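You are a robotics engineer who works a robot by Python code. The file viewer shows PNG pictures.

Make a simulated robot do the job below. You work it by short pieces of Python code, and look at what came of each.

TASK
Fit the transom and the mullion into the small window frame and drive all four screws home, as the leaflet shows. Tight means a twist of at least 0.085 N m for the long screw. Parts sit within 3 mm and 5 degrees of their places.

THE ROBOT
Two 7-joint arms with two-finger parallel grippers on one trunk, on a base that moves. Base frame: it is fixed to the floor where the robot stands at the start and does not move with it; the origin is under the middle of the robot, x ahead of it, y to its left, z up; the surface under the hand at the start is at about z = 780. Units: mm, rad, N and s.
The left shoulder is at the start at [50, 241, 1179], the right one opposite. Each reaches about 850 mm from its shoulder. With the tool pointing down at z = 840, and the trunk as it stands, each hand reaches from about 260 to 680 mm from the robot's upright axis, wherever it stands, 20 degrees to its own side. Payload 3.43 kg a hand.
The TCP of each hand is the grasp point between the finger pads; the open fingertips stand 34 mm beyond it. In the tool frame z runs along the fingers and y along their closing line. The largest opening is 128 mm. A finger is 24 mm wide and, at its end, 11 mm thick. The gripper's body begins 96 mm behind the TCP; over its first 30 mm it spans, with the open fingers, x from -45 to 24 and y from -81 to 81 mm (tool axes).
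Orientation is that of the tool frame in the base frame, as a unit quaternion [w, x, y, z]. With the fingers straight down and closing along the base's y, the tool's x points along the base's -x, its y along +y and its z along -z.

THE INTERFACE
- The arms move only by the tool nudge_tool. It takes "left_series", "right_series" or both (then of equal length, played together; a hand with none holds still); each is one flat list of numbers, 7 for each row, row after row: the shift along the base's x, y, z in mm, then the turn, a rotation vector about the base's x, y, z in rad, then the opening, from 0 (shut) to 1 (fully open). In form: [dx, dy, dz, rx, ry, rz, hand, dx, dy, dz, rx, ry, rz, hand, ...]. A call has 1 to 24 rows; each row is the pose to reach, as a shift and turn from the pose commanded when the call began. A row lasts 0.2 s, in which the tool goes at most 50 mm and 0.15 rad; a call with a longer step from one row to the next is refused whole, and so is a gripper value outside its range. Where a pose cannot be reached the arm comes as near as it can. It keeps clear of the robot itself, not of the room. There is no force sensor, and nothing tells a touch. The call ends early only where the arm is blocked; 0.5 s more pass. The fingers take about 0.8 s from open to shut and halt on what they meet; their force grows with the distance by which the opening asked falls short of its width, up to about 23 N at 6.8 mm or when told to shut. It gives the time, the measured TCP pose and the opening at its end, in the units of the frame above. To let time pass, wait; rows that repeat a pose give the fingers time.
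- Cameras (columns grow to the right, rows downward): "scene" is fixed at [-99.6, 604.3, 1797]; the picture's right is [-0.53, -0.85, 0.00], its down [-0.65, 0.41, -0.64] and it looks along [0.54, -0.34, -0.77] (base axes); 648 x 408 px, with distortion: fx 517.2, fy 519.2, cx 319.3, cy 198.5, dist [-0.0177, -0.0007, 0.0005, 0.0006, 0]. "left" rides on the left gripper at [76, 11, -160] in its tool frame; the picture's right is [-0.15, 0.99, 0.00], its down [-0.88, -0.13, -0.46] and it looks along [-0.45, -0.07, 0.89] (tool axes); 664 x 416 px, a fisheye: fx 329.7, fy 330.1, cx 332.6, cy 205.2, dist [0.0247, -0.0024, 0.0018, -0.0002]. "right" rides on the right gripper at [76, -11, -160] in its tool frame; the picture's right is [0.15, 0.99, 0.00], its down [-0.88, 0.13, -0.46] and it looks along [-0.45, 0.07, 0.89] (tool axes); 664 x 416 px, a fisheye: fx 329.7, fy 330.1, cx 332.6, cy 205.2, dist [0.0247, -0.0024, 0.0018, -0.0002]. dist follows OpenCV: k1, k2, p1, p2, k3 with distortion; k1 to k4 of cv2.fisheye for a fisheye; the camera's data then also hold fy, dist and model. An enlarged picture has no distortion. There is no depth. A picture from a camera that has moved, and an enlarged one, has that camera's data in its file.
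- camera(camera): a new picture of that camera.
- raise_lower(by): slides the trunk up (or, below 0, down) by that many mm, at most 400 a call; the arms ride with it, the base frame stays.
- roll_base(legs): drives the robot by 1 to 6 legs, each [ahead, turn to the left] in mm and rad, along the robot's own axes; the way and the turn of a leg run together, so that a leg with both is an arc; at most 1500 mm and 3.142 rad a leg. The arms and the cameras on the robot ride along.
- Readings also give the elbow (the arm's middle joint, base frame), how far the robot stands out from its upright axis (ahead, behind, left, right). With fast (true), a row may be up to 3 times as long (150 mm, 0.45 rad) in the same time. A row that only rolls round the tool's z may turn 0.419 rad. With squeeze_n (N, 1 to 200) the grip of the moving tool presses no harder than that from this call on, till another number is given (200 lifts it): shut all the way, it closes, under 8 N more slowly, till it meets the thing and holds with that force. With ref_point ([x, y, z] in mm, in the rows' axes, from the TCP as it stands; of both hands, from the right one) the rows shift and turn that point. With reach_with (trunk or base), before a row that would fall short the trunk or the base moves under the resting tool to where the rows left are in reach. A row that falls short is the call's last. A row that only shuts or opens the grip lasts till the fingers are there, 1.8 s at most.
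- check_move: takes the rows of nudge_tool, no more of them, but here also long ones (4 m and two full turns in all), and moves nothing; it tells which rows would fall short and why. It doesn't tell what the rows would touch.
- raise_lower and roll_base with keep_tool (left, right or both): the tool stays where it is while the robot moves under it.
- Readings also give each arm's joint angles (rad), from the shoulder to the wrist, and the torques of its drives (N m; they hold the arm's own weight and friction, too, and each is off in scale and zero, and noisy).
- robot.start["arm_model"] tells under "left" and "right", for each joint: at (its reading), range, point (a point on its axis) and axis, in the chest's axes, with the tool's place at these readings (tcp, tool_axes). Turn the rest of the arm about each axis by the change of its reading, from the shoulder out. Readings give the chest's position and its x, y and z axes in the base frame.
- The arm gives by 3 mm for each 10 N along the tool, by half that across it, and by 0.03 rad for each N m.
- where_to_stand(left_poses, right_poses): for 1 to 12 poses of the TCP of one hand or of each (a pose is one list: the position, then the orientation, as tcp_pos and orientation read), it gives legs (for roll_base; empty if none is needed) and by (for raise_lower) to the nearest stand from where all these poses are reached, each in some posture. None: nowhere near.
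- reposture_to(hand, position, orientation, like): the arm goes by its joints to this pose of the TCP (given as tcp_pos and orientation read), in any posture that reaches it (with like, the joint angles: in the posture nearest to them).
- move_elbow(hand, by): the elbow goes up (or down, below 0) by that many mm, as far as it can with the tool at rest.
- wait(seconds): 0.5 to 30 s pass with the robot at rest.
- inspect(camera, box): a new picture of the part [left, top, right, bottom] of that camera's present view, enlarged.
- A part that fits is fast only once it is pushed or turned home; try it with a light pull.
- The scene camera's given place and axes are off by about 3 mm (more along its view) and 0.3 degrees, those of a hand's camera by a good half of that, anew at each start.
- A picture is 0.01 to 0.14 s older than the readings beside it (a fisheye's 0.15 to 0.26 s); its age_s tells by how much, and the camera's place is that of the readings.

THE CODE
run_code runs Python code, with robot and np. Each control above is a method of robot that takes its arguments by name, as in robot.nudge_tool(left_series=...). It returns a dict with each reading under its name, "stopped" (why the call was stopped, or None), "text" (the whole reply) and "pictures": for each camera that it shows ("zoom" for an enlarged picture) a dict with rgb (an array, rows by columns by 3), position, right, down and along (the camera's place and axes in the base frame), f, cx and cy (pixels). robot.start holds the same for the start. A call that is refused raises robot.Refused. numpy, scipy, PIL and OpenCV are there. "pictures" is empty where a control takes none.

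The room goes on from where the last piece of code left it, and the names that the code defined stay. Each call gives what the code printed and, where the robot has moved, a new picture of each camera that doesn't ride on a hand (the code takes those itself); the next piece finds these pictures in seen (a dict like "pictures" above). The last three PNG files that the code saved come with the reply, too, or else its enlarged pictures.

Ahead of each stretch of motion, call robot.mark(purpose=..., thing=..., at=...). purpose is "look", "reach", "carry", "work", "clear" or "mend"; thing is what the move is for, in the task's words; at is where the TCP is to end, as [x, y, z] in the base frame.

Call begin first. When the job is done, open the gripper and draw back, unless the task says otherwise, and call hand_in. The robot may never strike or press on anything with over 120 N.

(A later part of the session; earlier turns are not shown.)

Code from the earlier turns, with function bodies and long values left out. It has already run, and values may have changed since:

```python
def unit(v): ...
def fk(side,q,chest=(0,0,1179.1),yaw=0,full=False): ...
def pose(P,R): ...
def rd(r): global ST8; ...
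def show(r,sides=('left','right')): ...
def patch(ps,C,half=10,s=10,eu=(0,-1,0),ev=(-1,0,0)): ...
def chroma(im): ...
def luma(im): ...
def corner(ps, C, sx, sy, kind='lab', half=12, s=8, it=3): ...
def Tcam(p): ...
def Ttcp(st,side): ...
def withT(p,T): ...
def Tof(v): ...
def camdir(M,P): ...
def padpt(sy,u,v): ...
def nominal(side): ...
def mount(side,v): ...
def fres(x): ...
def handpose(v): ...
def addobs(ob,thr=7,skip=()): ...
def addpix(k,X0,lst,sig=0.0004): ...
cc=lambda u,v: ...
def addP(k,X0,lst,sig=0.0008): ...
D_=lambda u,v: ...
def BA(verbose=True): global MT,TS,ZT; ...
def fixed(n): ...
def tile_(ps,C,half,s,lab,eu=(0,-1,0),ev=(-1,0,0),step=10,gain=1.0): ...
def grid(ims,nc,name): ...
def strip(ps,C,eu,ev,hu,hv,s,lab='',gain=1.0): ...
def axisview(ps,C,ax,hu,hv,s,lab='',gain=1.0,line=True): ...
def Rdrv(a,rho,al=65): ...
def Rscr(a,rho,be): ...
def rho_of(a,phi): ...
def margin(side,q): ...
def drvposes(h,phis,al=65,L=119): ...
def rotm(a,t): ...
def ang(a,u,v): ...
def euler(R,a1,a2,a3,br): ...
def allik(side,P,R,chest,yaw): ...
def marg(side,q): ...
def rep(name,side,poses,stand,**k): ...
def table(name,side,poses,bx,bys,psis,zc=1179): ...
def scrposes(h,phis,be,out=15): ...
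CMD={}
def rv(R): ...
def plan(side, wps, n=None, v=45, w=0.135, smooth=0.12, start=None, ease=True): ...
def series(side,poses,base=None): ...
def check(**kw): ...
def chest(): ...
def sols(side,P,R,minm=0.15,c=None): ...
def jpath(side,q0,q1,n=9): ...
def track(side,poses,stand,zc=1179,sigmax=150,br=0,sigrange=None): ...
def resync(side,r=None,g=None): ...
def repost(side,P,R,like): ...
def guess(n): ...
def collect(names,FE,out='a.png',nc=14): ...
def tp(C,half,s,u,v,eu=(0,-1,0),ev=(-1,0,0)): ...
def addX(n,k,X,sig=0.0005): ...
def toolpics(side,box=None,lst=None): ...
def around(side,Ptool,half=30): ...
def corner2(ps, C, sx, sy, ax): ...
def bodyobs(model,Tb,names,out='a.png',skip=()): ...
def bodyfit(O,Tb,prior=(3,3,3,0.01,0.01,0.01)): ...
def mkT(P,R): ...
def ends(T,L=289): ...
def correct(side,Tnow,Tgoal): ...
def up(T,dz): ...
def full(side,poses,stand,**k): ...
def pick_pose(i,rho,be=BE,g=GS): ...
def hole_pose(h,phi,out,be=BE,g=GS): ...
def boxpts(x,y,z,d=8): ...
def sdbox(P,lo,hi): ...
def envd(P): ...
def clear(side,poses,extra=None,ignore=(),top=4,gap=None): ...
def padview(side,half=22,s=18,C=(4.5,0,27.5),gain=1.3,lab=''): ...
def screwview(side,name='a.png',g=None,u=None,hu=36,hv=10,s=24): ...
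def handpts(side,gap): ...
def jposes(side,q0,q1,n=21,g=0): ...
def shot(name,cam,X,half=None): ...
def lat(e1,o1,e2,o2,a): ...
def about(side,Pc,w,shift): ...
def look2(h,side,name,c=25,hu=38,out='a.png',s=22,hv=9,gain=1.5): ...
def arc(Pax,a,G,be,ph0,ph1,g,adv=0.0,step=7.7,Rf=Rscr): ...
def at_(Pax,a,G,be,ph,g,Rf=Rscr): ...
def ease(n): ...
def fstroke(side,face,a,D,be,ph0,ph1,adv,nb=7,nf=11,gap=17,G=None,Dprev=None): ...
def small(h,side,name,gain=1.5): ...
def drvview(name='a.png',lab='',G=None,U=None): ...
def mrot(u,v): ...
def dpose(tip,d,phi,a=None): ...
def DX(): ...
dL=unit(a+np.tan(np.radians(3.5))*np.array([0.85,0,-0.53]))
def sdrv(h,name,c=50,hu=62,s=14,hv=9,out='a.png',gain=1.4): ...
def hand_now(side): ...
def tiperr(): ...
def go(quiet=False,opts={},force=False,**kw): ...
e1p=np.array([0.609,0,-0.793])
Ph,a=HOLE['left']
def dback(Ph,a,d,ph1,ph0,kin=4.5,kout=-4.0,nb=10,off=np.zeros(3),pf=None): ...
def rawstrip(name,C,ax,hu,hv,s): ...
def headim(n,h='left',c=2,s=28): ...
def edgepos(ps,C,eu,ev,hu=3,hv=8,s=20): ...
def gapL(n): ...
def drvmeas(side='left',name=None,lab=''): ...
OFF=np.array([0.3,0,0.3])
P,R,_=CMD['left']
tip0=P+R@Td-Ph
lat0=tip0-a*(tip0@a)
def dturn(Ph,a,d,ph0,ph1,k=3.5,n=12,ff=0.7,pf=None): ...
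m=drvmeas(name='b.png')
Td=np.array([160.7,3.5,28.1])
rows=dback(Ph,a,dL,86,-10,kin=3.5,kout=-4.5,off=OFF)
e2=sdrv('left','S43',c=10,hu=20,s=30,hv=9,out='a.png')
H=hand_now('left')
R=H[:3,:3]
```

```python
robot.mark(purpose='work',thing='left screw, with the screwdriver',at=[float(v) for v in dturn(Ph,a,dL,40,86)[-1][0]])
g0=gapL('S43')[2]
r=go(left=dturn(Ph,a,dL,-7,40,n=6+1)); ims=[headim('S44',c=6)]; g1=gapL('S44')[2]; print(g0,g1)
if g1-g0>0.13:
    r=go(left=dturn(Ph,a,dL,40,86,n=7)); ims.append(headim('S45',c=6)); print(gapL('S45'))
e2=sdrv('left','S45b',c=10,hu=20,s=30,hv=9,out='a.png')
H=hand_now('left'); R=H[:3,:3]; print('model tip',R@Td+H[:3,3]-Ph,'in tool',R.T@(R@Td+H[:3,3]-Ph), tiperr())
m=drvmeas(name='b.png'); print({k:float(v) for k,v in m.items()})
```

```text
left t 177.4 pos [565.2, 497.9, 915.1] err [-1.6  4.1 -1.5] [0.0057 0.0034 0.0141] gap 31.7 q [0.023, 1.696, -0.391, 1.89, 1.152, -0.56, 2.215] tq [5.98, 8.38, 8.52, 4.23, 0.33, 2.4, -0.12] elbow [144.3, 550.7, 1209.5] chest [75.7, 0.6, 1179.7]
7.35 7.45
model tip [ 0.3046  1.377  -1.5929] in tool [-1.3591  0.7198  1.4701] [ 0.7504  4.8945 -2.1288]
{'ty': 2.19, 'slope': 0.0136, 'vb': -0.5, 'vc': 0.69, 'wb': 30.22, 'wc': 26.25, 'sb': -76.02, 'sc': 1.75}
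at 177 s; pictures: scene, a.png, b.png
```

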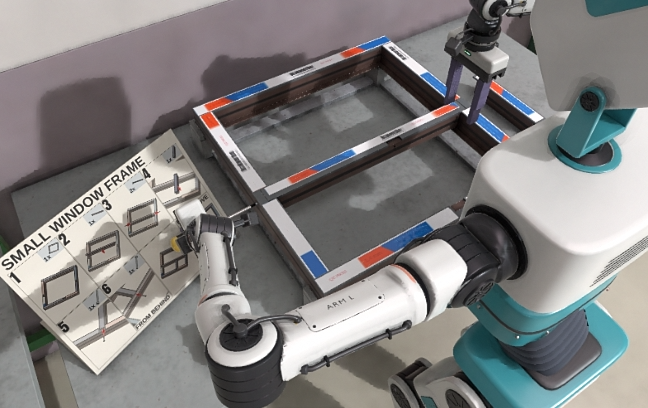

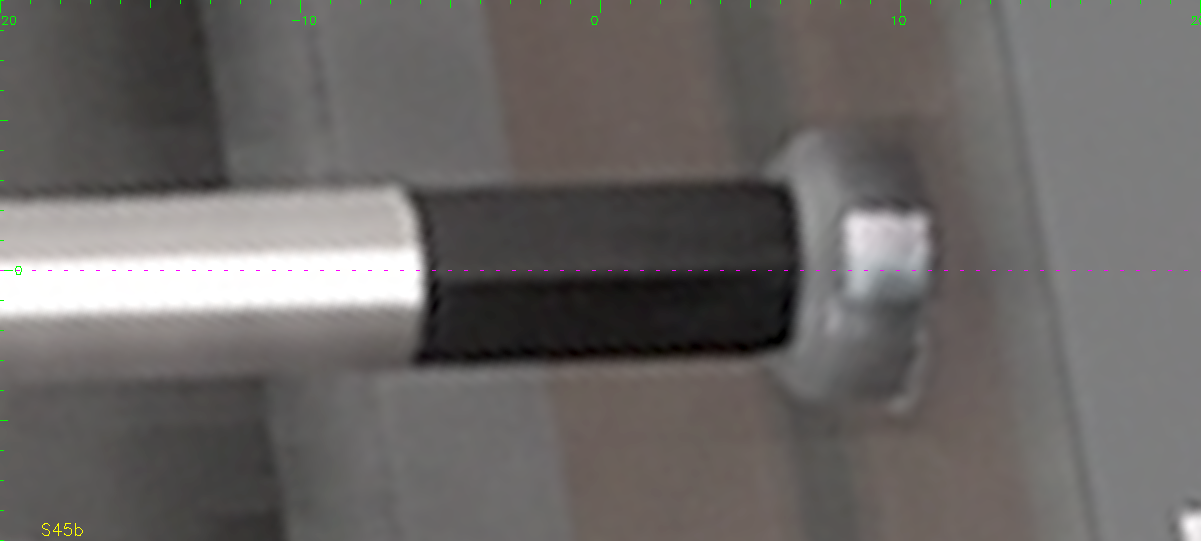

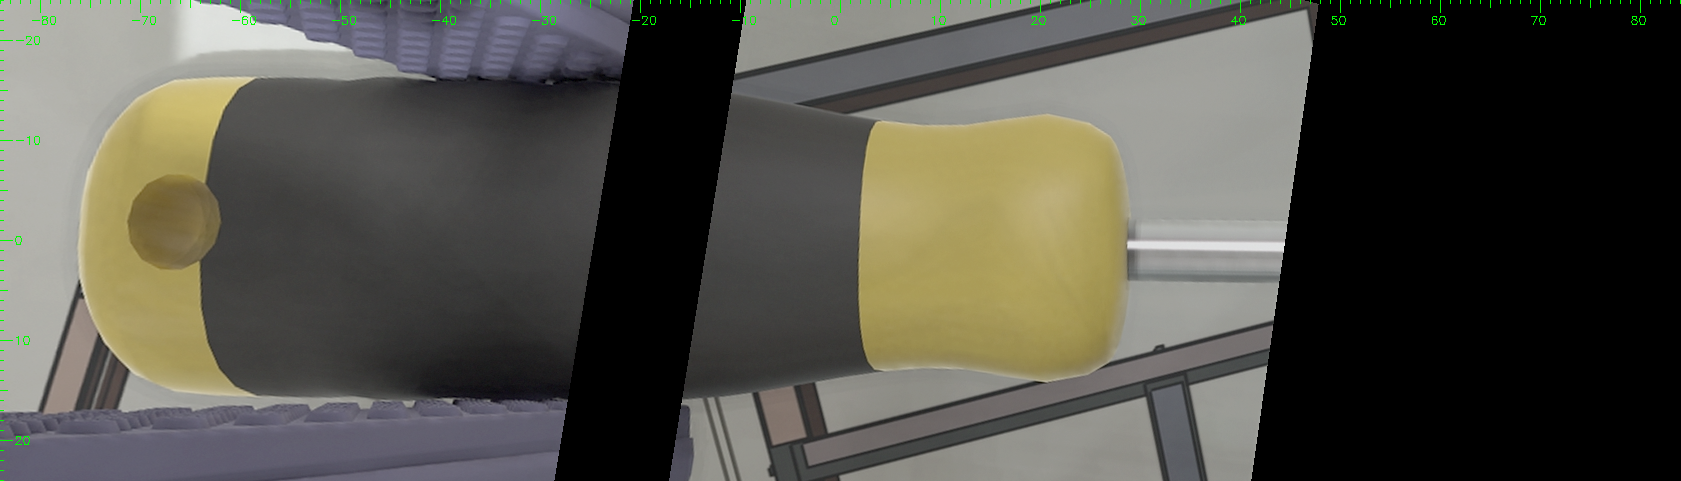

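```python
Td=np.array([160.5,2.4,26.8]); Ud=unit([0.999,0.0136,0.026])
rows=dturn(Ph,a,dL,40,86,n=7)
c=robot.check_move(left_series=series('left',rows)); print(c['text'])
print(robot.start['arm_model']['left'].keys() if isinstance(robot.start['arm_model']['left'],dict) else type(robot.start['arm_model']['left']))
print([j['range'] for j in robot.start['arm_model']['left']['joints']] if 'joints' in robot.start['arm_model']['left'] else robot.start['arm_model']['left'])
```

```text
left hand would fall short: row 5, 6, 7 (row 5: joint 3, 7 at its end (1 is at the shoulder); short by 6.0 mm and 0.175 rad; another posture of the arm reaches the last pose; with reach_with the robot looks for a place from which the rows are in reach)
dict_keys(['at', 'range', 'point', 'axis', 'slides', 'tcp', 'tool_axes'])
{'at': [-0.03578, 2.16072, 0.24295, 1.80903, 2.18829, -1.60012, 0.32917], 'range': [[-1.15192, 2.96706], [-0.40143, 2.56563], [-2.56563, 2.56563], [0.03491, 2.51327], [-2.86234, 2.86234], [-2.00713, 2.00713], [-3.00197, 3.00197]], 'point': [[50.0, 176.8, 0.0], [50.0, 241.2, 0.0], [51.9, 318.4, 51.7], [75.7, 496.1, 175.6], [171.4, 480.3, 190.0], [364.2, 413.8, 196.0], [364.2, 413.8, 141.0]], 'axis': [[0.0, -1.0, 0.0], [0.9994, 0.0, -0.0358], [-0.0199, -0.831, -0.5559], [0.2116, 0.5399, -0.8147], [-0.9449, 0.3261, -0.0292], [-0.3263, -0.9453, -0.0005], [-0.0001, -0.0005, 1.0]], 'slides': [False, False, False, False, False, False, False], 'tcp': [364.2, 413.9, -40.0], 'tool_axes': [[-1.0, 0.0031, -0.0001], [0.0031, 1.0, 0.0005], [0.0001, 0.0005, -1.0]]}
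at 177 s; pictures: scene
```

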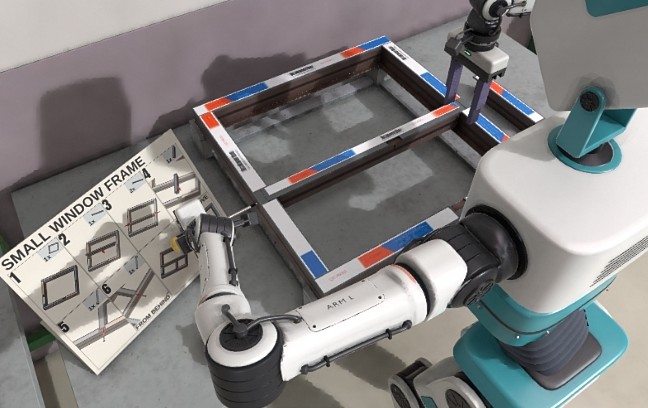

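```python
robot.mark(purpose='work',thing='left screw, with the screwdriver (elbow down for the stroke)',at=[float(v) for v in CMD['left'][0]])
r=robot.move_elbow(hand='left',by=-230); rd(r); show(r,('left',))
e2=sdrv('left','S46',c=10,hu=20,s=30,hv=9,out='a.png'); print(gapL('S46'))
H=hand_now('left'); R=H[:3,:3]; print('model tip',R@Td+H[:3,3]-Ph,'in tool',R.T@(R@Td+H[:3,3]-Ph), tiperr())
c=robot.check_move(left_series=series('left',rows)); print(c['text'])
```

```text
t 180.8 stopped None base [75.5, 3.5, -0.002] chest [74.6, 0.1, 1177.0]
left [564.0, 499.1, 917.0] [-0.247, 0.684, -0.645, 0.234] gap 31.6 q [1.192, 1.62, -1.463, 1.895, 1.15, -0.675, 2.119] tq [5.97, 1.56, 9.5, 2.44, 0.67, 2.59, 0.12] elbow [129.7, 552.3, 1174.4]
(np.float64(307.95), np.float64(300.5), np.float64(7.46))
model tip [-1.49    1.8162  1.0799] in tool [-1.8978  0.3693 -1.7166] [-1.04    5.1216 -1.1575]
left hand would fall short: row 5, 6, 7 (row 5: joint 3, 7 at its end (1 is at the shoulder); short by 5.0 mm and 0.175 rad; another posture of the arm reaches the last pose; with reach_with the robot looks for a place from which the rows are in reach)
at 181 s; pictures: scene, a.png
```

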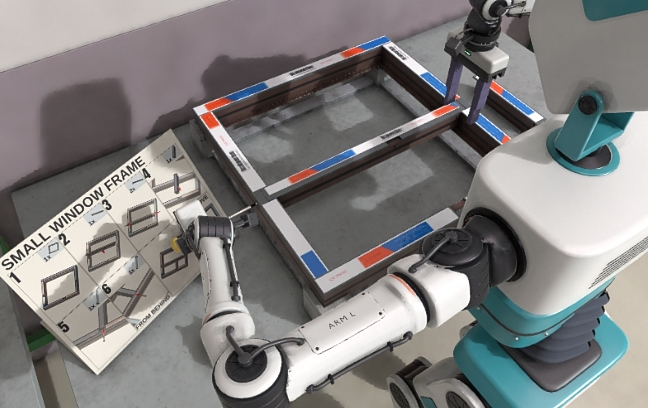

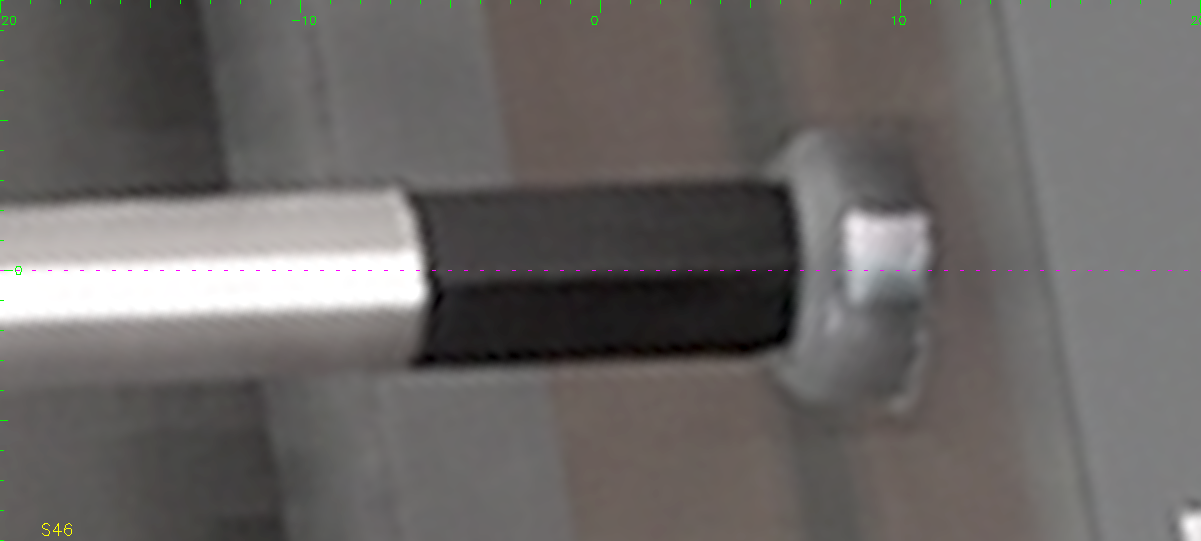

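```python
Td=np.array([160.5,2.4,27.4])
rows=dturn(Ph,a,dL,40,65,n=4,k=4)
robot.mark(purpose='work',thing='left screw, with the screwdriver',at=[float(v) for v in rows[-1][0]])
r=go(left=rows)
e2=sdrv('left','S47',c=10,hu=20,s=30,hv=9,out='a.png'); print(gapL('S47'))
H=hand_now('left'); R=H[:3,:3]; print('model tip',R@Td+H[:3,3]-Ph,'in tool',R.T@(R@Td+H[:3,3]-Ph), tiperr())
m=drvmeas(name='b.png'); print({k:float(v) for k,v in m.items()})
```

```text
left t 182.7 pos [557.8, 498.8, 908.7] err [-2.3  6.  -0.2] [-0.0051  0.0093  0.011 ] gap 31.3 q [2.004, 1.808, -2.477, 1.986, -0.065, -0.309, 3.032] tq [3.15, -5.42, 7.21, 7.45, -0.22, 3.43, -0.17] elbow [75.7, 544.5, 1129.2] chest [75.1, 0.8, 1170.3]
(np.float64(307.97), np.float64(300.5), np.float64(7.48))
model tip [-1.6922  1.6903 -0.6791] in tool [-1.7638  1.3161 -1.1571] [-1.063   5.7154 -0.9748]
{'ty': 0.93, 'slope': 0.0062, 'vb': -0.3, 'vc': 0.24, 'wb': 30.66, 'wc': 26.06, 'sb': -76.53, 'sc': 1.6}
at 183 s; pictures: scene, a.png, b.png
```

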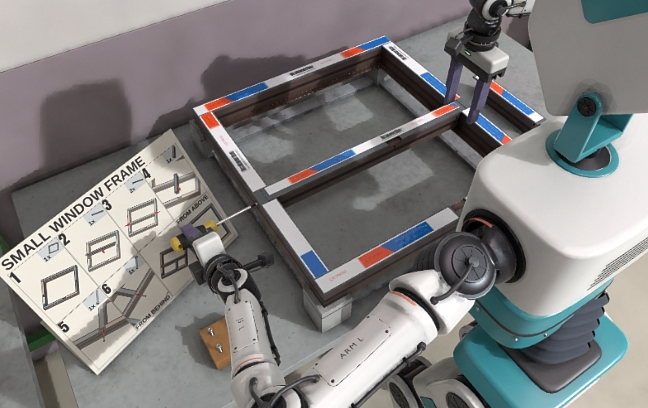

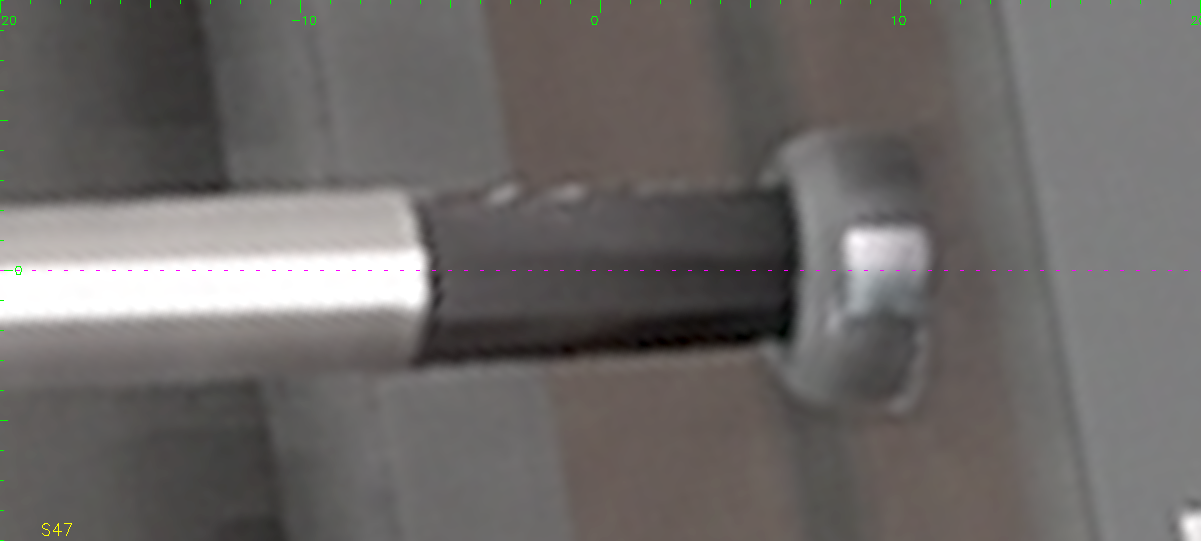

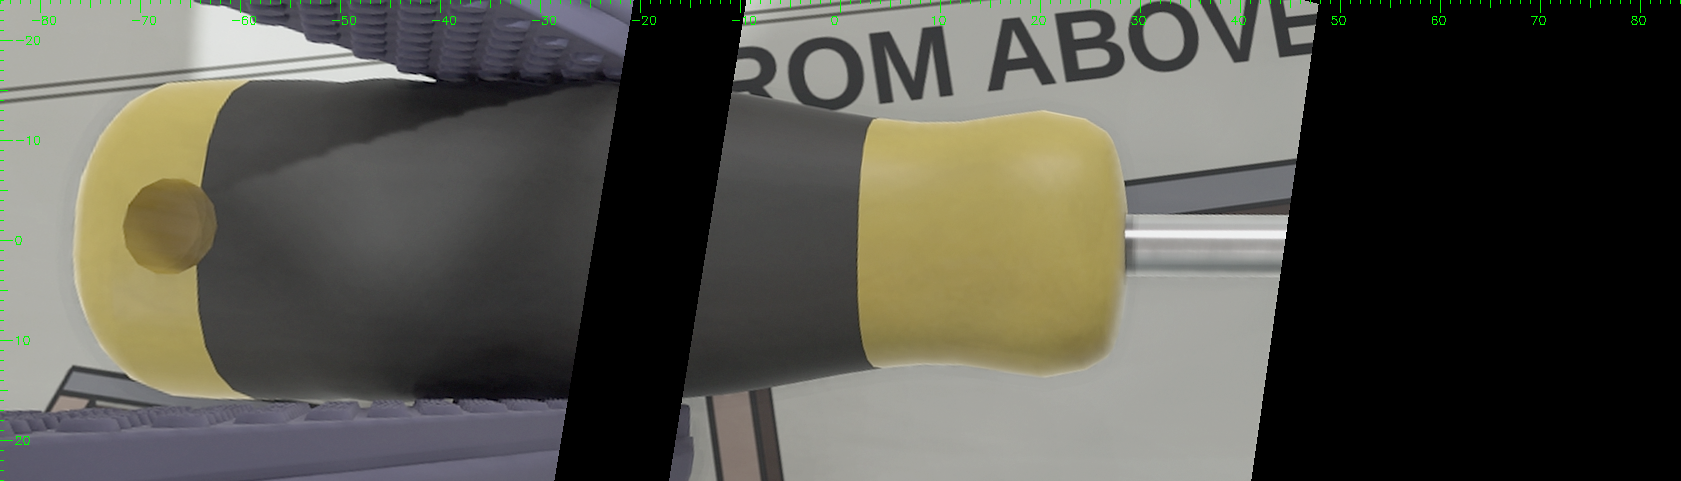

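```python
Td=np.array([160.5,1.0,28.4]); Ud=unit([0.999,0.0062,0.036])
for X in (35,25,15,5,-5):
    nb=max(3,int(np.ceil((61-X)/13)))
    rows=[dpose(Ph-3*a+OFF,dL,63),dpose(Ph-5*a+OFF,dL,60)]+[dpose(Ph-5*a+OFF,dL,60+(X-60)*s) for s in ease(nb)]
    nf=max(2,int(np.ceil((48-X)/13)))
    rows+=[dpose(Ph-5*a+OFF,dL,X+(48-X)*s) for s in ease(nf)]+[dpose(Ph-0.5*a+OFF,dL,51),dpose(Ph+3.5*a+OFF,dL,55)]+dturn(Ph,a,dL,55,86,n=5)
    c=robot.check_move(left_series=series('left',rows)); print(X,len(rows),c['text'][:200])
```

```text
35 14 left hand would fall short: row 12, 13, 14 (row 12: joint 3, 7 at its end (1 is at the shoulder); short by 4.0 mm and 0.14 rad; another posture of the arm reaches the last pose; with reach_with the ro
25 14 left hand would fall short: row 12, 13, 14 (row 12: joint 3, 7 at its end (1 is at the shoulder); short by 5.0 mm and 0.14 rad; another posture of the arm reaches the last pose; with reach_with the ro
15 16 left hand would fall short: row 14, 15, 16 (row 14: joint 3, 7 at its end (1 is at the shoulder); short by 5.0 mm and 0.14 rad; another posture of the arm reaches the last pose; with reach_with the ro
5 18 left hand would fall short: row 16, 17, 18 (row 16: joint 3, 7 at its end (1 is at the shoulder); short by 4.0 mm and 0.14 rad; another posture of the arm reaches the last pose; with reach_with the ro
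-5 20 left hand would fall short: row 18, 19, 20 (row 18: joint 3, 7 at its end (1 is at the shoulder); short by 5.0 mm and 0.14 rad; another posture of the arm reaches the last pose; with reach_with the ro
at 183 s; pictures: scene
```

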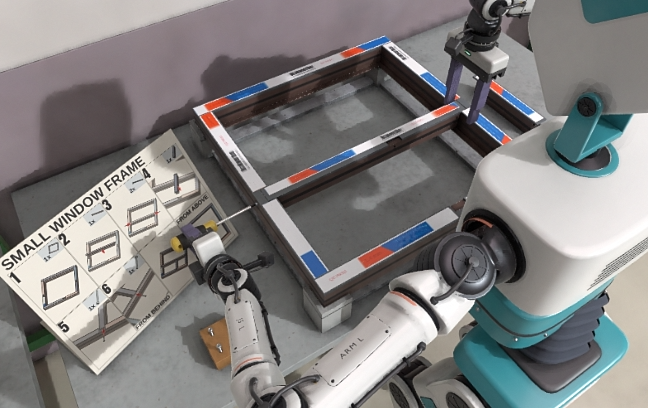

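```python
rows=[dpose(Ph-3*a+OFF,dL,63),dpose(Ph-7*a+OFF,dL,60)]+[dpose(Ph-8*a+OFF,dL,60-40*s) for s in ease(6)]
robot.mark(purpose='mend',thing='left screw: arm posture for the next stroke',at=[float(v) for v in rows[-1][0]])
r=go(left=rows)
if ST8['left_joint angles'][1]<1.5 or True:
    print([ (np.round(q,2),round(m,2),round(sg)) for q,m,sg in sols('left',*CMD['left'][:2]) if q[5]<0][::3])
```

```text
left t 184.7 pos [572.9, 505.2, 921.3] err [-1.3 -0.2  1.2] [0.0024 0.0012 0.0005] gap 31.3 q [1.532, 1.405, -1.613, 1.611, 1.47, -1.152, 1.848] tq [7.09, 0.14, 8.35, 0.52, -0.2, 0.68, -0.08] elbow [198.9, 545.2, 1166.1] chest [74.3, -0.4, 1171.0]
[(array([-0.86,  1.84,  0.6 ,  1.6 ,  1.65, -0.96,  1.84]), np.float64(0.3), -72), (array([-0.63,  2.04,  0.16,  1.6 ,  1.91, -0.74,  1.78]), np.float64(0.52), -54), (array([-0.61,  2.27, -0.07,  1.6 ,  2.28, -0.54,  1.59]), np.float64(0.3), -36), (array([ 0.48,  0.74,  0.19,  1.6 ,  0.7 , -1.85,  1.49]), np.float64(0.16), -150), (array([ 0.45,  0.96, -0.01,  1.6 ,  0.95, -1.68,  1.64]), np.float64(0.33), -132), (array([ 0.51,  1.18, -0.29,  1.6 ,  1.17, -1.48,  1.76]), np.float64(0.53), -114), (array([ 0.95,  1.37, -0.93,  1.6 ,  1.37, -1.26,  1.82]), np.float64(0.74), -96), (array([ 2.07,  1.36, -2.26,  1.6 ,  1.58, -1.04,  1.85]), np.float64(0.31), -78), (array([ 2.07,  0.04,  2.25,  1.6 , -1.74, -0.87,  0.09]), np.float64(0.31), 42), (array([ 1.88, -0.08,  2.03,  1.6 , -1.52, -1.1 ,  0.07]), np.float64(0.32), 60), (array([ 1.67, -0.15,  1.78,  1.6 , -1.31, -1.33,  0.11]), np.float64(0.25), 78), (array([ 1.45, -0.17,  1.52,  1.6 , -1.11, -1.54,  0.19]), np.float64(0.23), 96), (array([ 1.23, -0.13,  1.27,  1.6 , -0.88, -1.73,  0.31]), np.float64(0.27), 114)]
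at 185 s; pictures: scene
```

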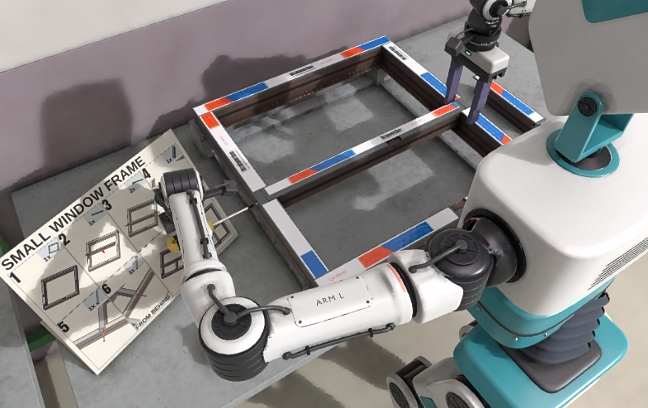

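```python
r=robot.move_elbow(hand='left',by=-170); rd(r); show(r,('left',))
rows=[dpose(Ph-(8-3*s)*a+OFF,dL,20+30*s) for s in ease(5)]+[dpose(Ph-0.5*a+OFF,dL,53),dpose(Ph+3.5*a+OFF,dL,57)]
c=robot.check_move(left_series=series('left',rows+dturn(Ph,a,dL,57,86,n=5))); print(c['text'][:200])
robot.mark(purpose='work',thing='left screw, with the screwdriver',at=[float(v) for v in rows[-1][0]])
if 'every row' in c['text']:
    r=go(left=rows[:5])
    e2=sdrv('left','S48',c=10,hu=20,s=30,hv=9,out='a.png')
    H=hand_now('left'); R=H[:3,:3]; print('model tip',R@Td+H[:3,3]-Ph,'e2',(R@Td+H[:3,3]-Ph)@e2, tiperr())
    m=drvmeas(); print({k:float(v) for k,v in m.items()})
```

```text
t 187.3 stopped None base [75.5, 3.5, -0.002] chest [75.8, -1.3, 1169.4]
left [574.6, 505.1, 920.9] [-0.12, 0.713, -0.68, 0.121] gap 31.3 q [0.456, 0.869, 0.084, 1.602, 0.857, -1.766, 1.587] tq [8.33, 7.96, 5.53, 5.08, -0.09, 0.49, -0.09] elbow [230.3, 477.6, 1001.8]
every row is in reach
left t 188.6 pos [564.4, 502.5, 913.4] err [-0.3  0.4 -0. ] [ 0.0052  0.0009 -0.0001] gap 31.3 q [-0.065, 0.621, 0.529, 1.941, 0.805, -1.25, 1.412] tq [5.02, 7.33, 5.16, 6.29, 0.04, 1.38, -0.09] elbow [129.9, 428.9, 925.9] chest [74.9, -0.3, 1170.6]
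model tip [ 0.1762  5.3785 -1.3552] e2 0.6805179736318231 [-0.1178  0.3785 -1.6552]
{'ty': 0.62, 'slope': 0.0041, 'vb': -0.18, 'vc': 0.17, 'wb': 30.89, 'wc': 26.05, 'sb': -76.84, 'sc': 1.45}
at 189 s; pictures: scene, a.png
```

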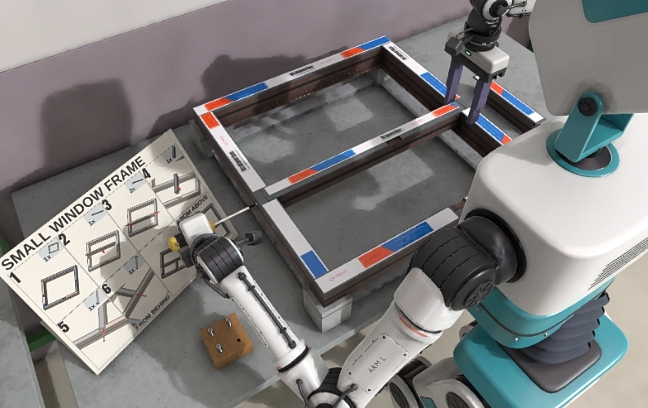

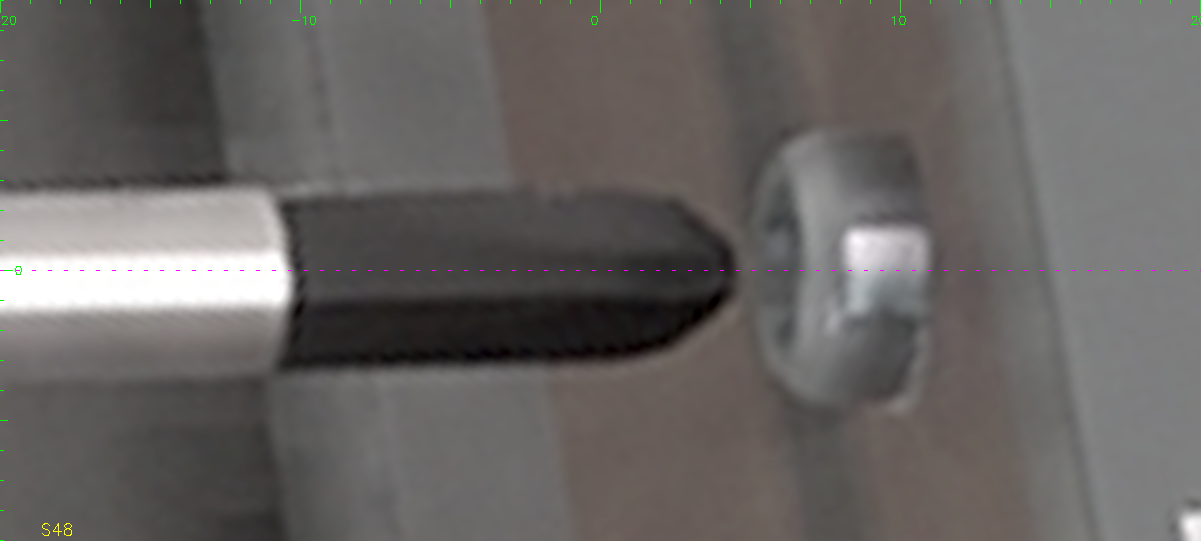

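```python
Td=np.array([160.4,0.6,28.8]); Ud=unit([0.999,0.004,0.039])
o=OFF-0.9*e1p
rows=[dpose(Ph-1.5*a+o,dL,53),dpose(Ph+2*a+o,dL,56),dpose(Ph+4*a+o,dL,60)]+dturn(Ph,a,dL,60,86,n=4,k=4.5)
robot.mark(purpose='work',thing='left screw, with the screwdriver',at=[float(v) for v in rows[-1][0]])
r=go(left=rows)
e2=sdrv('left','S49',c=10,hu=20,s=30,hv=9,out='a.png'); print(gapL('S49'))
H=hand_now('left'); R=H[:3,:3]; print('model tip',R@Td+H[:3,3]-Ph,'in tool',R.T@(R@Td+H[:3,3]-Ph), tiperr())
m=drvmeas(name='b.png'); print({k:float(v) for k,v in m.items()})
```

```text
left t 190.4 pos [556.3, 497.9, 901.7] err [-2.2  5.2  1.5] [-0.0015  0.0019  0.0177] gap 31.3 q [-0.284, 0.309, 0.607, 1.826, 1.503, -0.503, 0.482] tq [2.91, 4.59, -1.13, 10.05, 0.82, -1.69, -0.05] elbow [59.8, 342.4, 885.5] chest [75.6, 0.7, 1171.4]
(np.float64(307.99), np.float64(300.5), np.float64(7.5))
model tip [-0.0717  0.9613  1.6439] in tool [-1.0025 -1.6128 -0.1602] [0.6211 5.4727 1.5945]
{'ty': 0.53, 'slope': 0.0037, 'vb': -0.2, 'vc': 0.12, 'wb': 30.8, 'wc': 25.91, 'sb': -76.58, 'sc': 1.64}
at 190 s; pictures: scene, a.png, b.png
```

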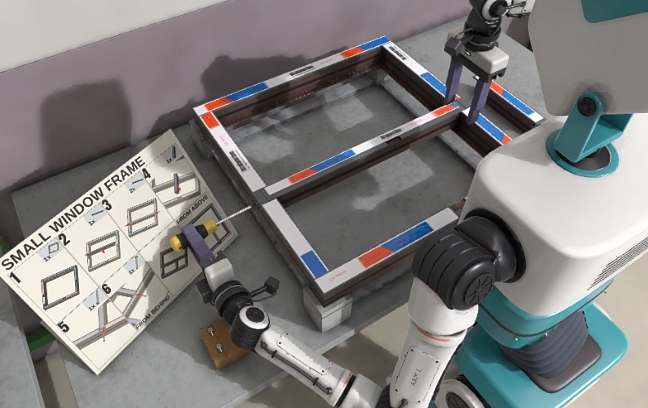

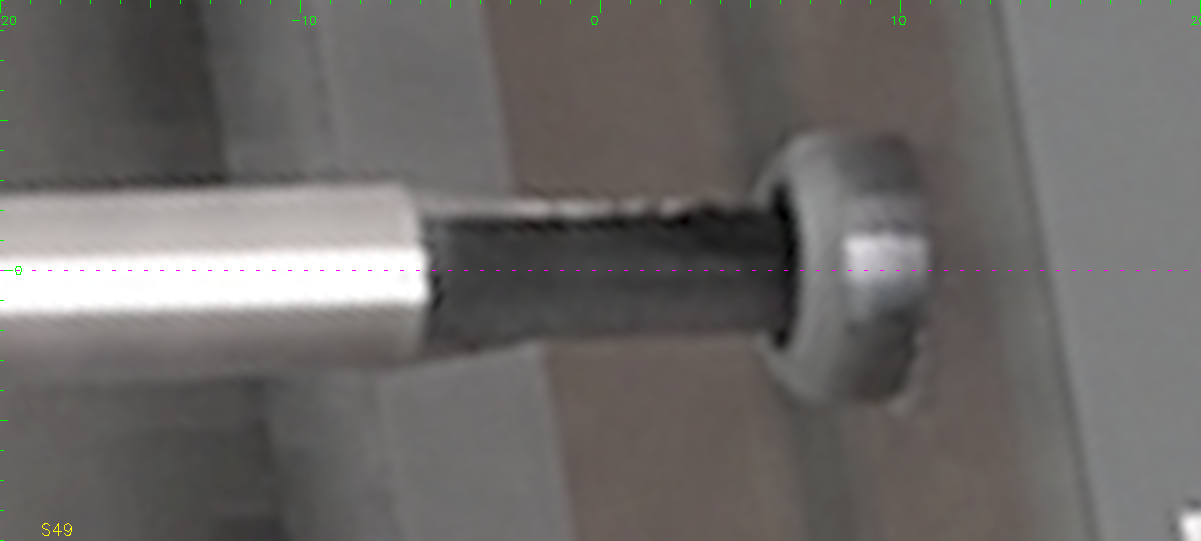

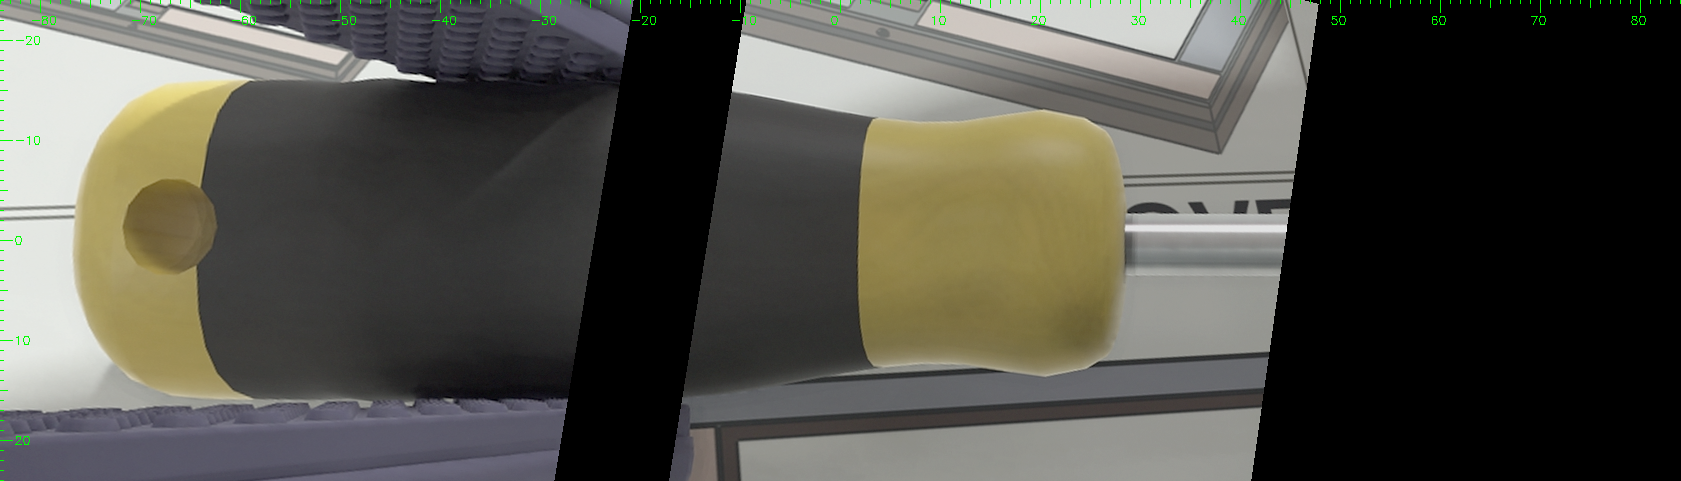

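```python
Td=np.array([160.4,0.7,28.6])
rows=dback(Ph,a,dL,86,-10,kin=3.5,kout=-4.5,off=OFF)
robot.mark(purpose='work',thing='left screw, with the screwdriver',at=[float(v) for v in rows[-1][0]])
r=go(left=rows,opts=dict(fast=True))
e2=sdrv('left','S50',c=10,hu=20,s=30,hv=9,out='a.png'); print(gapL('S50'))
H=hand_now('left'); R=H[:3,:3]; print('model tip',R@Td+H[:3,3]-Ph,'in tool',R.T@(R@Td+H[:3,3]-Ph), tiperr())
c=robot.check_move(left_series=series('left',dturn(Ph,a,dL,-7,86,k=4.5))); print(c['text'][:200])
```

```text
left t 193.7 pos [584.1, 499.4, 923.8] err [-0.6  5.   2.7] [0.0071 0.0059 0.0075] gap 31.3 q [1.112, 0.852, -0.66, 1.012, 1.005, -1.972, 1.581] tq [10.97, 0.99, 6.0, 5.5, 1.6, -0.46, -0.21] elbow [326.2, 464.4, 1086.8] chest [74.0, -0.9, 1167.0]
(np.float64(307.99), np.float64(300.5), np.float64(7.5))
model tip [-0.3781  0.9614  1.0862] in tool [-0.9864  0.4454 -1.0371] [-0.6823  4.4614  0.7862]
every row is in reach
at 194 s; pictures: scene, a.png
```

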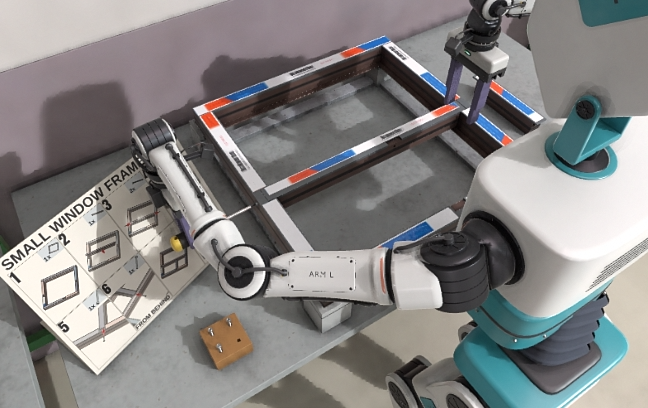

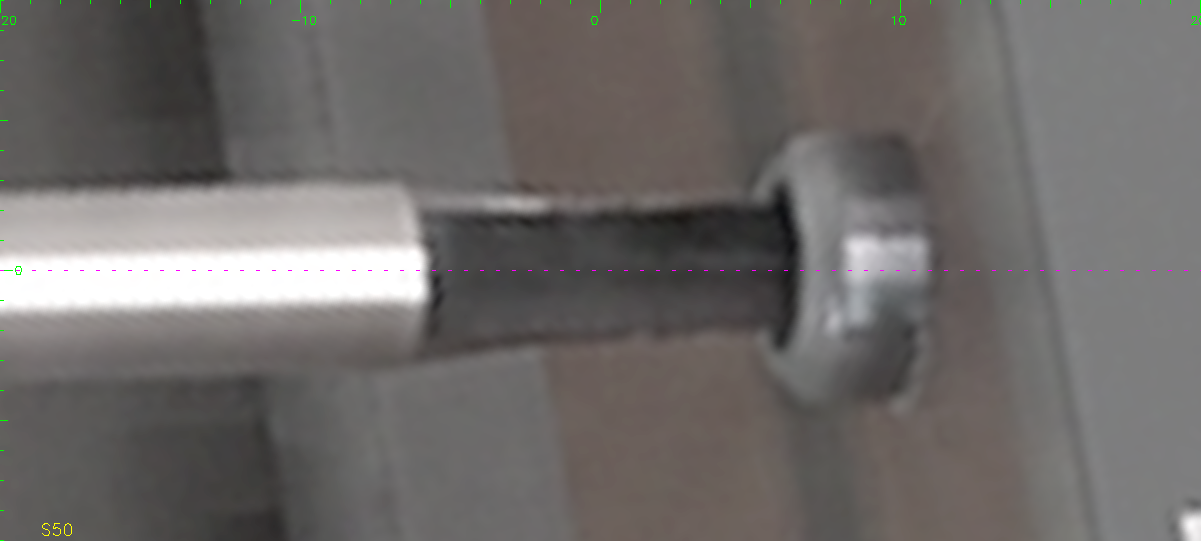

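```python
rows=dturn(Ph,a,dL,-7,86,k=4.5)
robot.mark(purpose='work',thing='left screw, with the screwdriver',at=[float(v) for v in rows[-1][0]])
r=go(left=rows)
e2=sdrv('left','S51',c=10,hu=20,s=30,hv=9,out='a.png'); print(gapL('S51'))
H=hand_now('left'); R=H[:3,:3]; print('model tip',R@Td+H[:3,3]-Ph,'in tool',R.T@(R@Td+H[:3,3]-Ph), tiperr())
m=drvmeas(name='b.png'); print({k:float(v) for k,v in m.items()})
```

```text
left t 196.9 pos [558.1, 498.6, 900.5] err [-0.6  5.9  0.2] [-0.0107  0.0128  0.0132] gap 31.3 q [-0.576, 0.826, 0.312, 1.836, 1.127, 0.089, 1.3] tq [2.56, 6.85, 2.17, 12.1, -0.39, 0.43, -0.13] elbow [30.2, 475.5, 983.3] chest [74.0, -0.6, 1167.4]
(np.float64(308.02), np.float64(300.5), np.float64(7.53))
model tip [0.2072 1.498  1.3505] in tool [-1.5119 -1.3438  0.1382] [0.9    6.0093 1.3011]
{'ty': 0.8, 'slope': 0.0048, 'vb': -0.16, 'vc': 0.26, 'wb': 30.14, 'wc': 25.86, 'sb': -75.6, 'sc': 2.19}
at 197 s; pictures: scene, a.png, b.png
```

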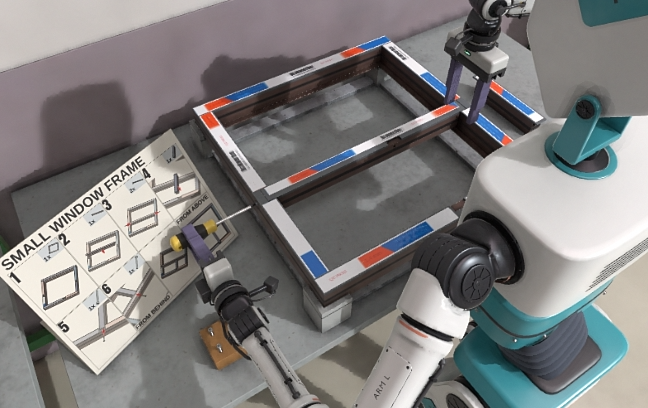

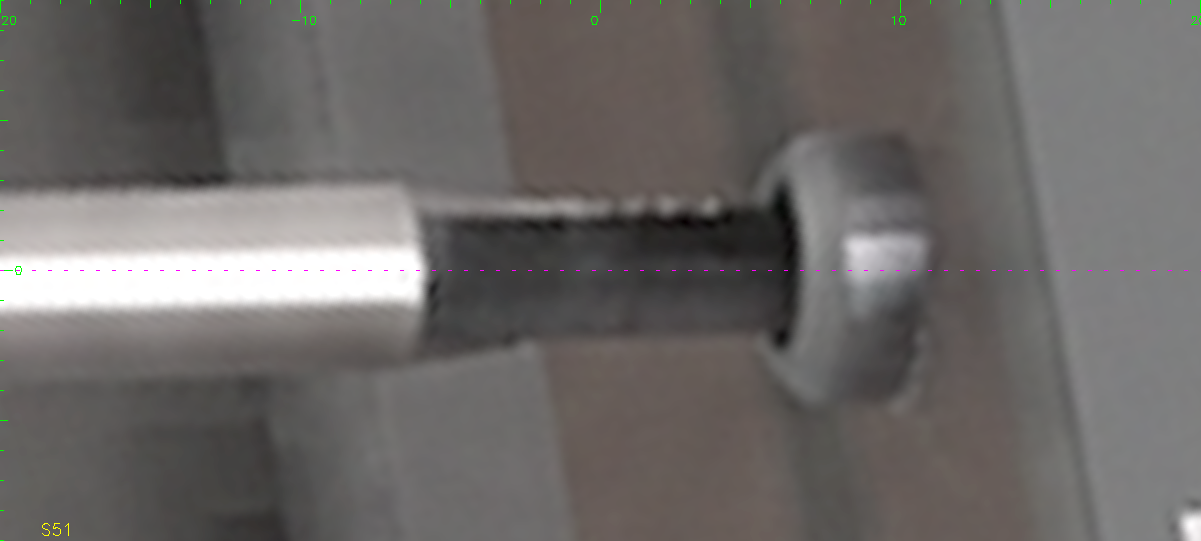

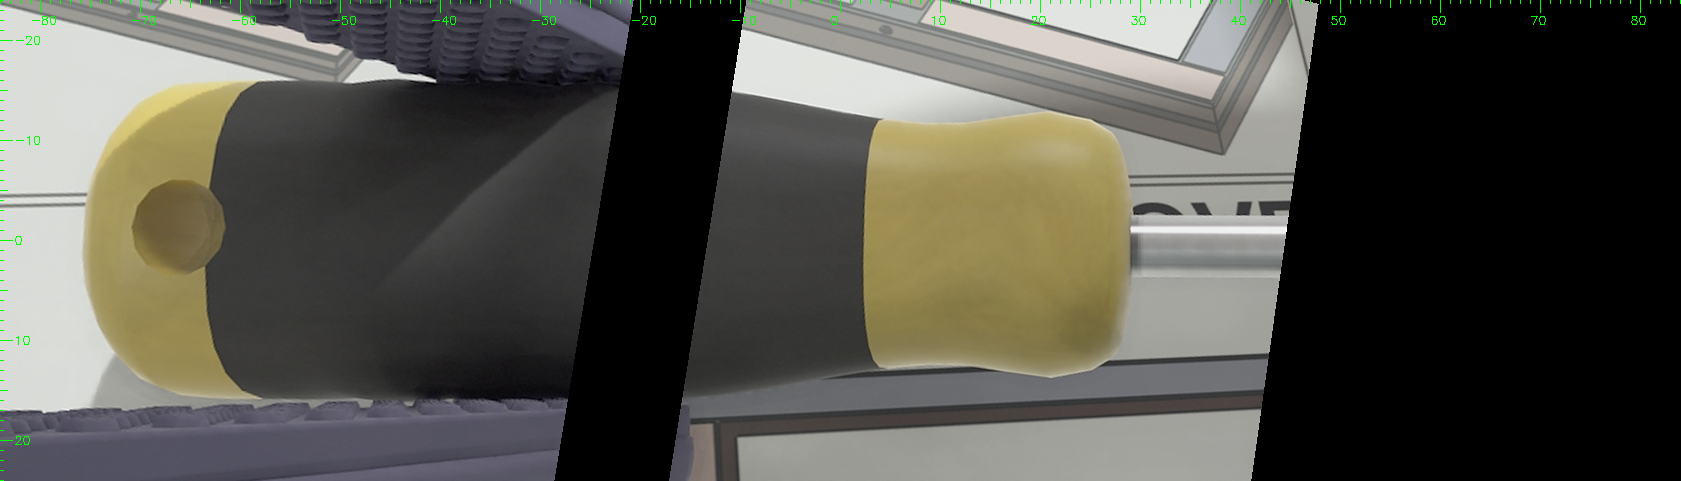

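```python
rows=dturn(Ph,a,dL,86,93,n=2,k=4.5)
clear('left',rows,extra=DX(),ignore=(('shaft','railL'),),gap=33,top=6)
c=robot.check_move(left_series=series('left',rows)); print(c['text'][:200])
P,R,pts,_=fk('left',ST8['left_joint angles'],*chest(),True); print(np.round(pts))
```

```text
[((4.9, 0), ('body', 'scr1')), ((9.9, 1), ('body', 'block')), ((13.6, 1), ('neck', 'scr1')), ((17.4, 1), ('finger', 'leaflet')), ((21.0, 0), ('handle', 'leaflet')), ((21.1, 1), ('wrist', 'block'))]
every row is in reach
[[ 124.  176. 1167.]
 [ 124.  241. 1167.]
 [  90.  309. 1115.]
 [  28.  473.  985.]
 [ 120.  489.  956.]
 [ 321.  490.  921.]
 [ 376.  492.  917.]]
at 197 s; pictures: scene
```

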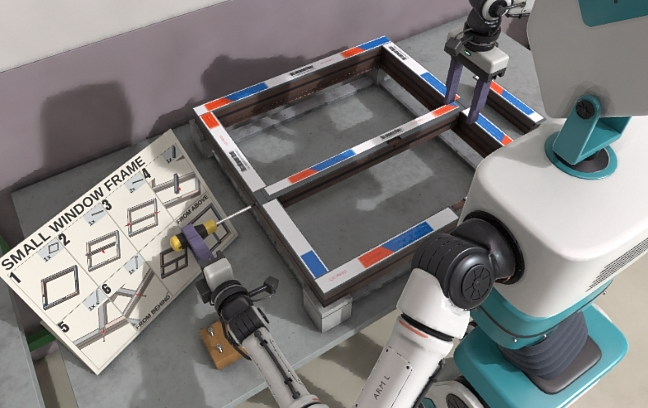

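```python
Td=np.array([160.9,0.8,28.5]); OFF=np.array([0.3,0,0.6])
rows=dback(Ph,a,dL,86,-10,kin=3.5,kout=-4.5,off=OFF)
robot.mark(purpose='work',thing='left screw, with the screwdriver',at=[float(v) for v in rows[-1][0]])
r=go(left=rows,opts=dict(fast=True))
ims=[headim('S52',c=2)]; e2=sdrv('left','S52b',c=10,hu=20,s=30,hv=9,out='a.png'); print(gapL('S52'))
H=hand_now('left'); R=H[:3,:3]; print('model tip',R@Td+H[:3,3]-Ph,'in tool',R.T@(R@Td+H[:3,3]-Ph), tiperr())
m=drvmeas(); print({k:float(v) for k,v in m.items()})
```

```text
left t 200.2 pos [583.5, 499.3, 921.9] err [-1.3  4.4  0.7] [0.0073 0.0089 0.0117] gap 31.3 q [1.115, 0.85, -0.661, 1.007, 1.005, -1.976, 1.581] tq [11.18, -0.45, 5.16, 5.24, 1.75, -0.89, -0.37] elbow [326.0, 465.4, 1084.6] chest [74.8, 1.3, 1165.5]
(np.float64(308.06), np.float64(300.54), np.float64(7.53))
model tip [0.2585 1.7782 0.0009] in tool [-1.7549 -0.383  -0.0497] [-0.0457  5.2782 -0.5991]
{'ty': 0.77, 'slope': 0.0043, 'vb': -0.08, 'vc': 0.29, 'wb': 29.93, 'wc': 26.13, 'sb': -75.23, 'sc': 2.49}
at 200 s; pictures: scene, a.png
```

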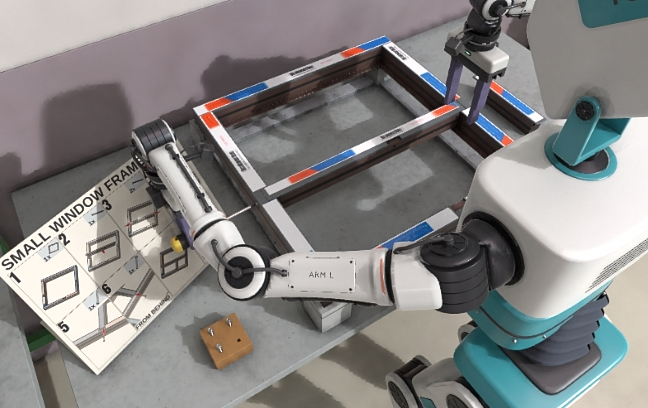

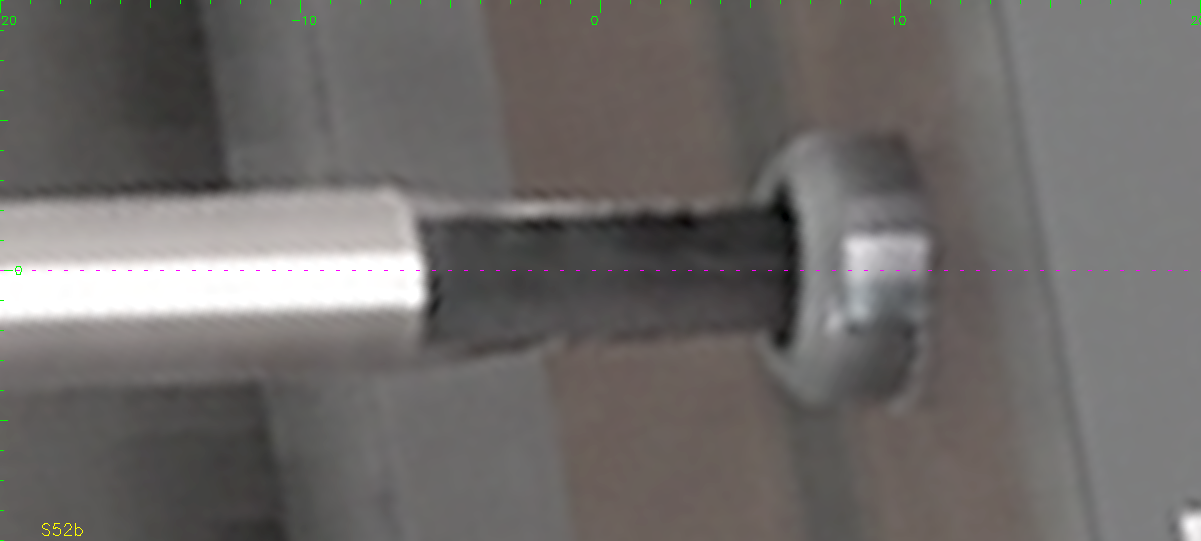

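```python
rows=dturn(Ph,a,dL,-7,23,n=4+1,k=4.5)
robot.mark(purpose='work',thing='left screw, with the screwdriver',at=[float(v) for v in rows[-1][0]])
r=go(left=rows)
ims.append(headim('S53',c=2)); grid(ims,2,'c.png'); e2=sdrv('left','S53b',c=10,hu=20,s=30,hv=9,out='a.png'); print(gapL('S53'))
H=hand_now('left'); R=H[:3,:3]; print('model tip',R@Td+H[:3,3]-Ph,'in tool',R.T@(R@Td+H[:3,3]-Ph), tiperr())
m=drvmeas(name='b.png'); print({k:float(v) for k,v in m.items()})
```

```text
left t 201.6 pos [570.3, 498.8, 917.5] err [-2.5  5.4 -2.3] [0.0078 0.0333 0.0196] gap 32.2 q [0.565, 1.288, -0.447, 1.665, 1.239, -1.372, 1.848] tq [7.28, 4.96, 7.76, 5.88, 1.53, 2.01, -0.36] elbow [193.0, 537.7, 1096.4] chest [75.1, 1.1, 1168.4]
(np.float64(308.06), np.float64(300.54), np.float64(7.52))
model tip [-0.3599  1.8915 -2.5531] in tool [-1.9014  1.1521  2.2985] [-0.0919  6.3996 -3.1974]
{'ty': -0.46, 'slope': -0.0031, 'vb': 0.16, 'vc': -0.12, 'wb': 29.88, 'wc': 26.42, 'sb': -75.44, 'sc': 2.11}
at 202 s; pictures: scene, c.png, a.png, b.png
```

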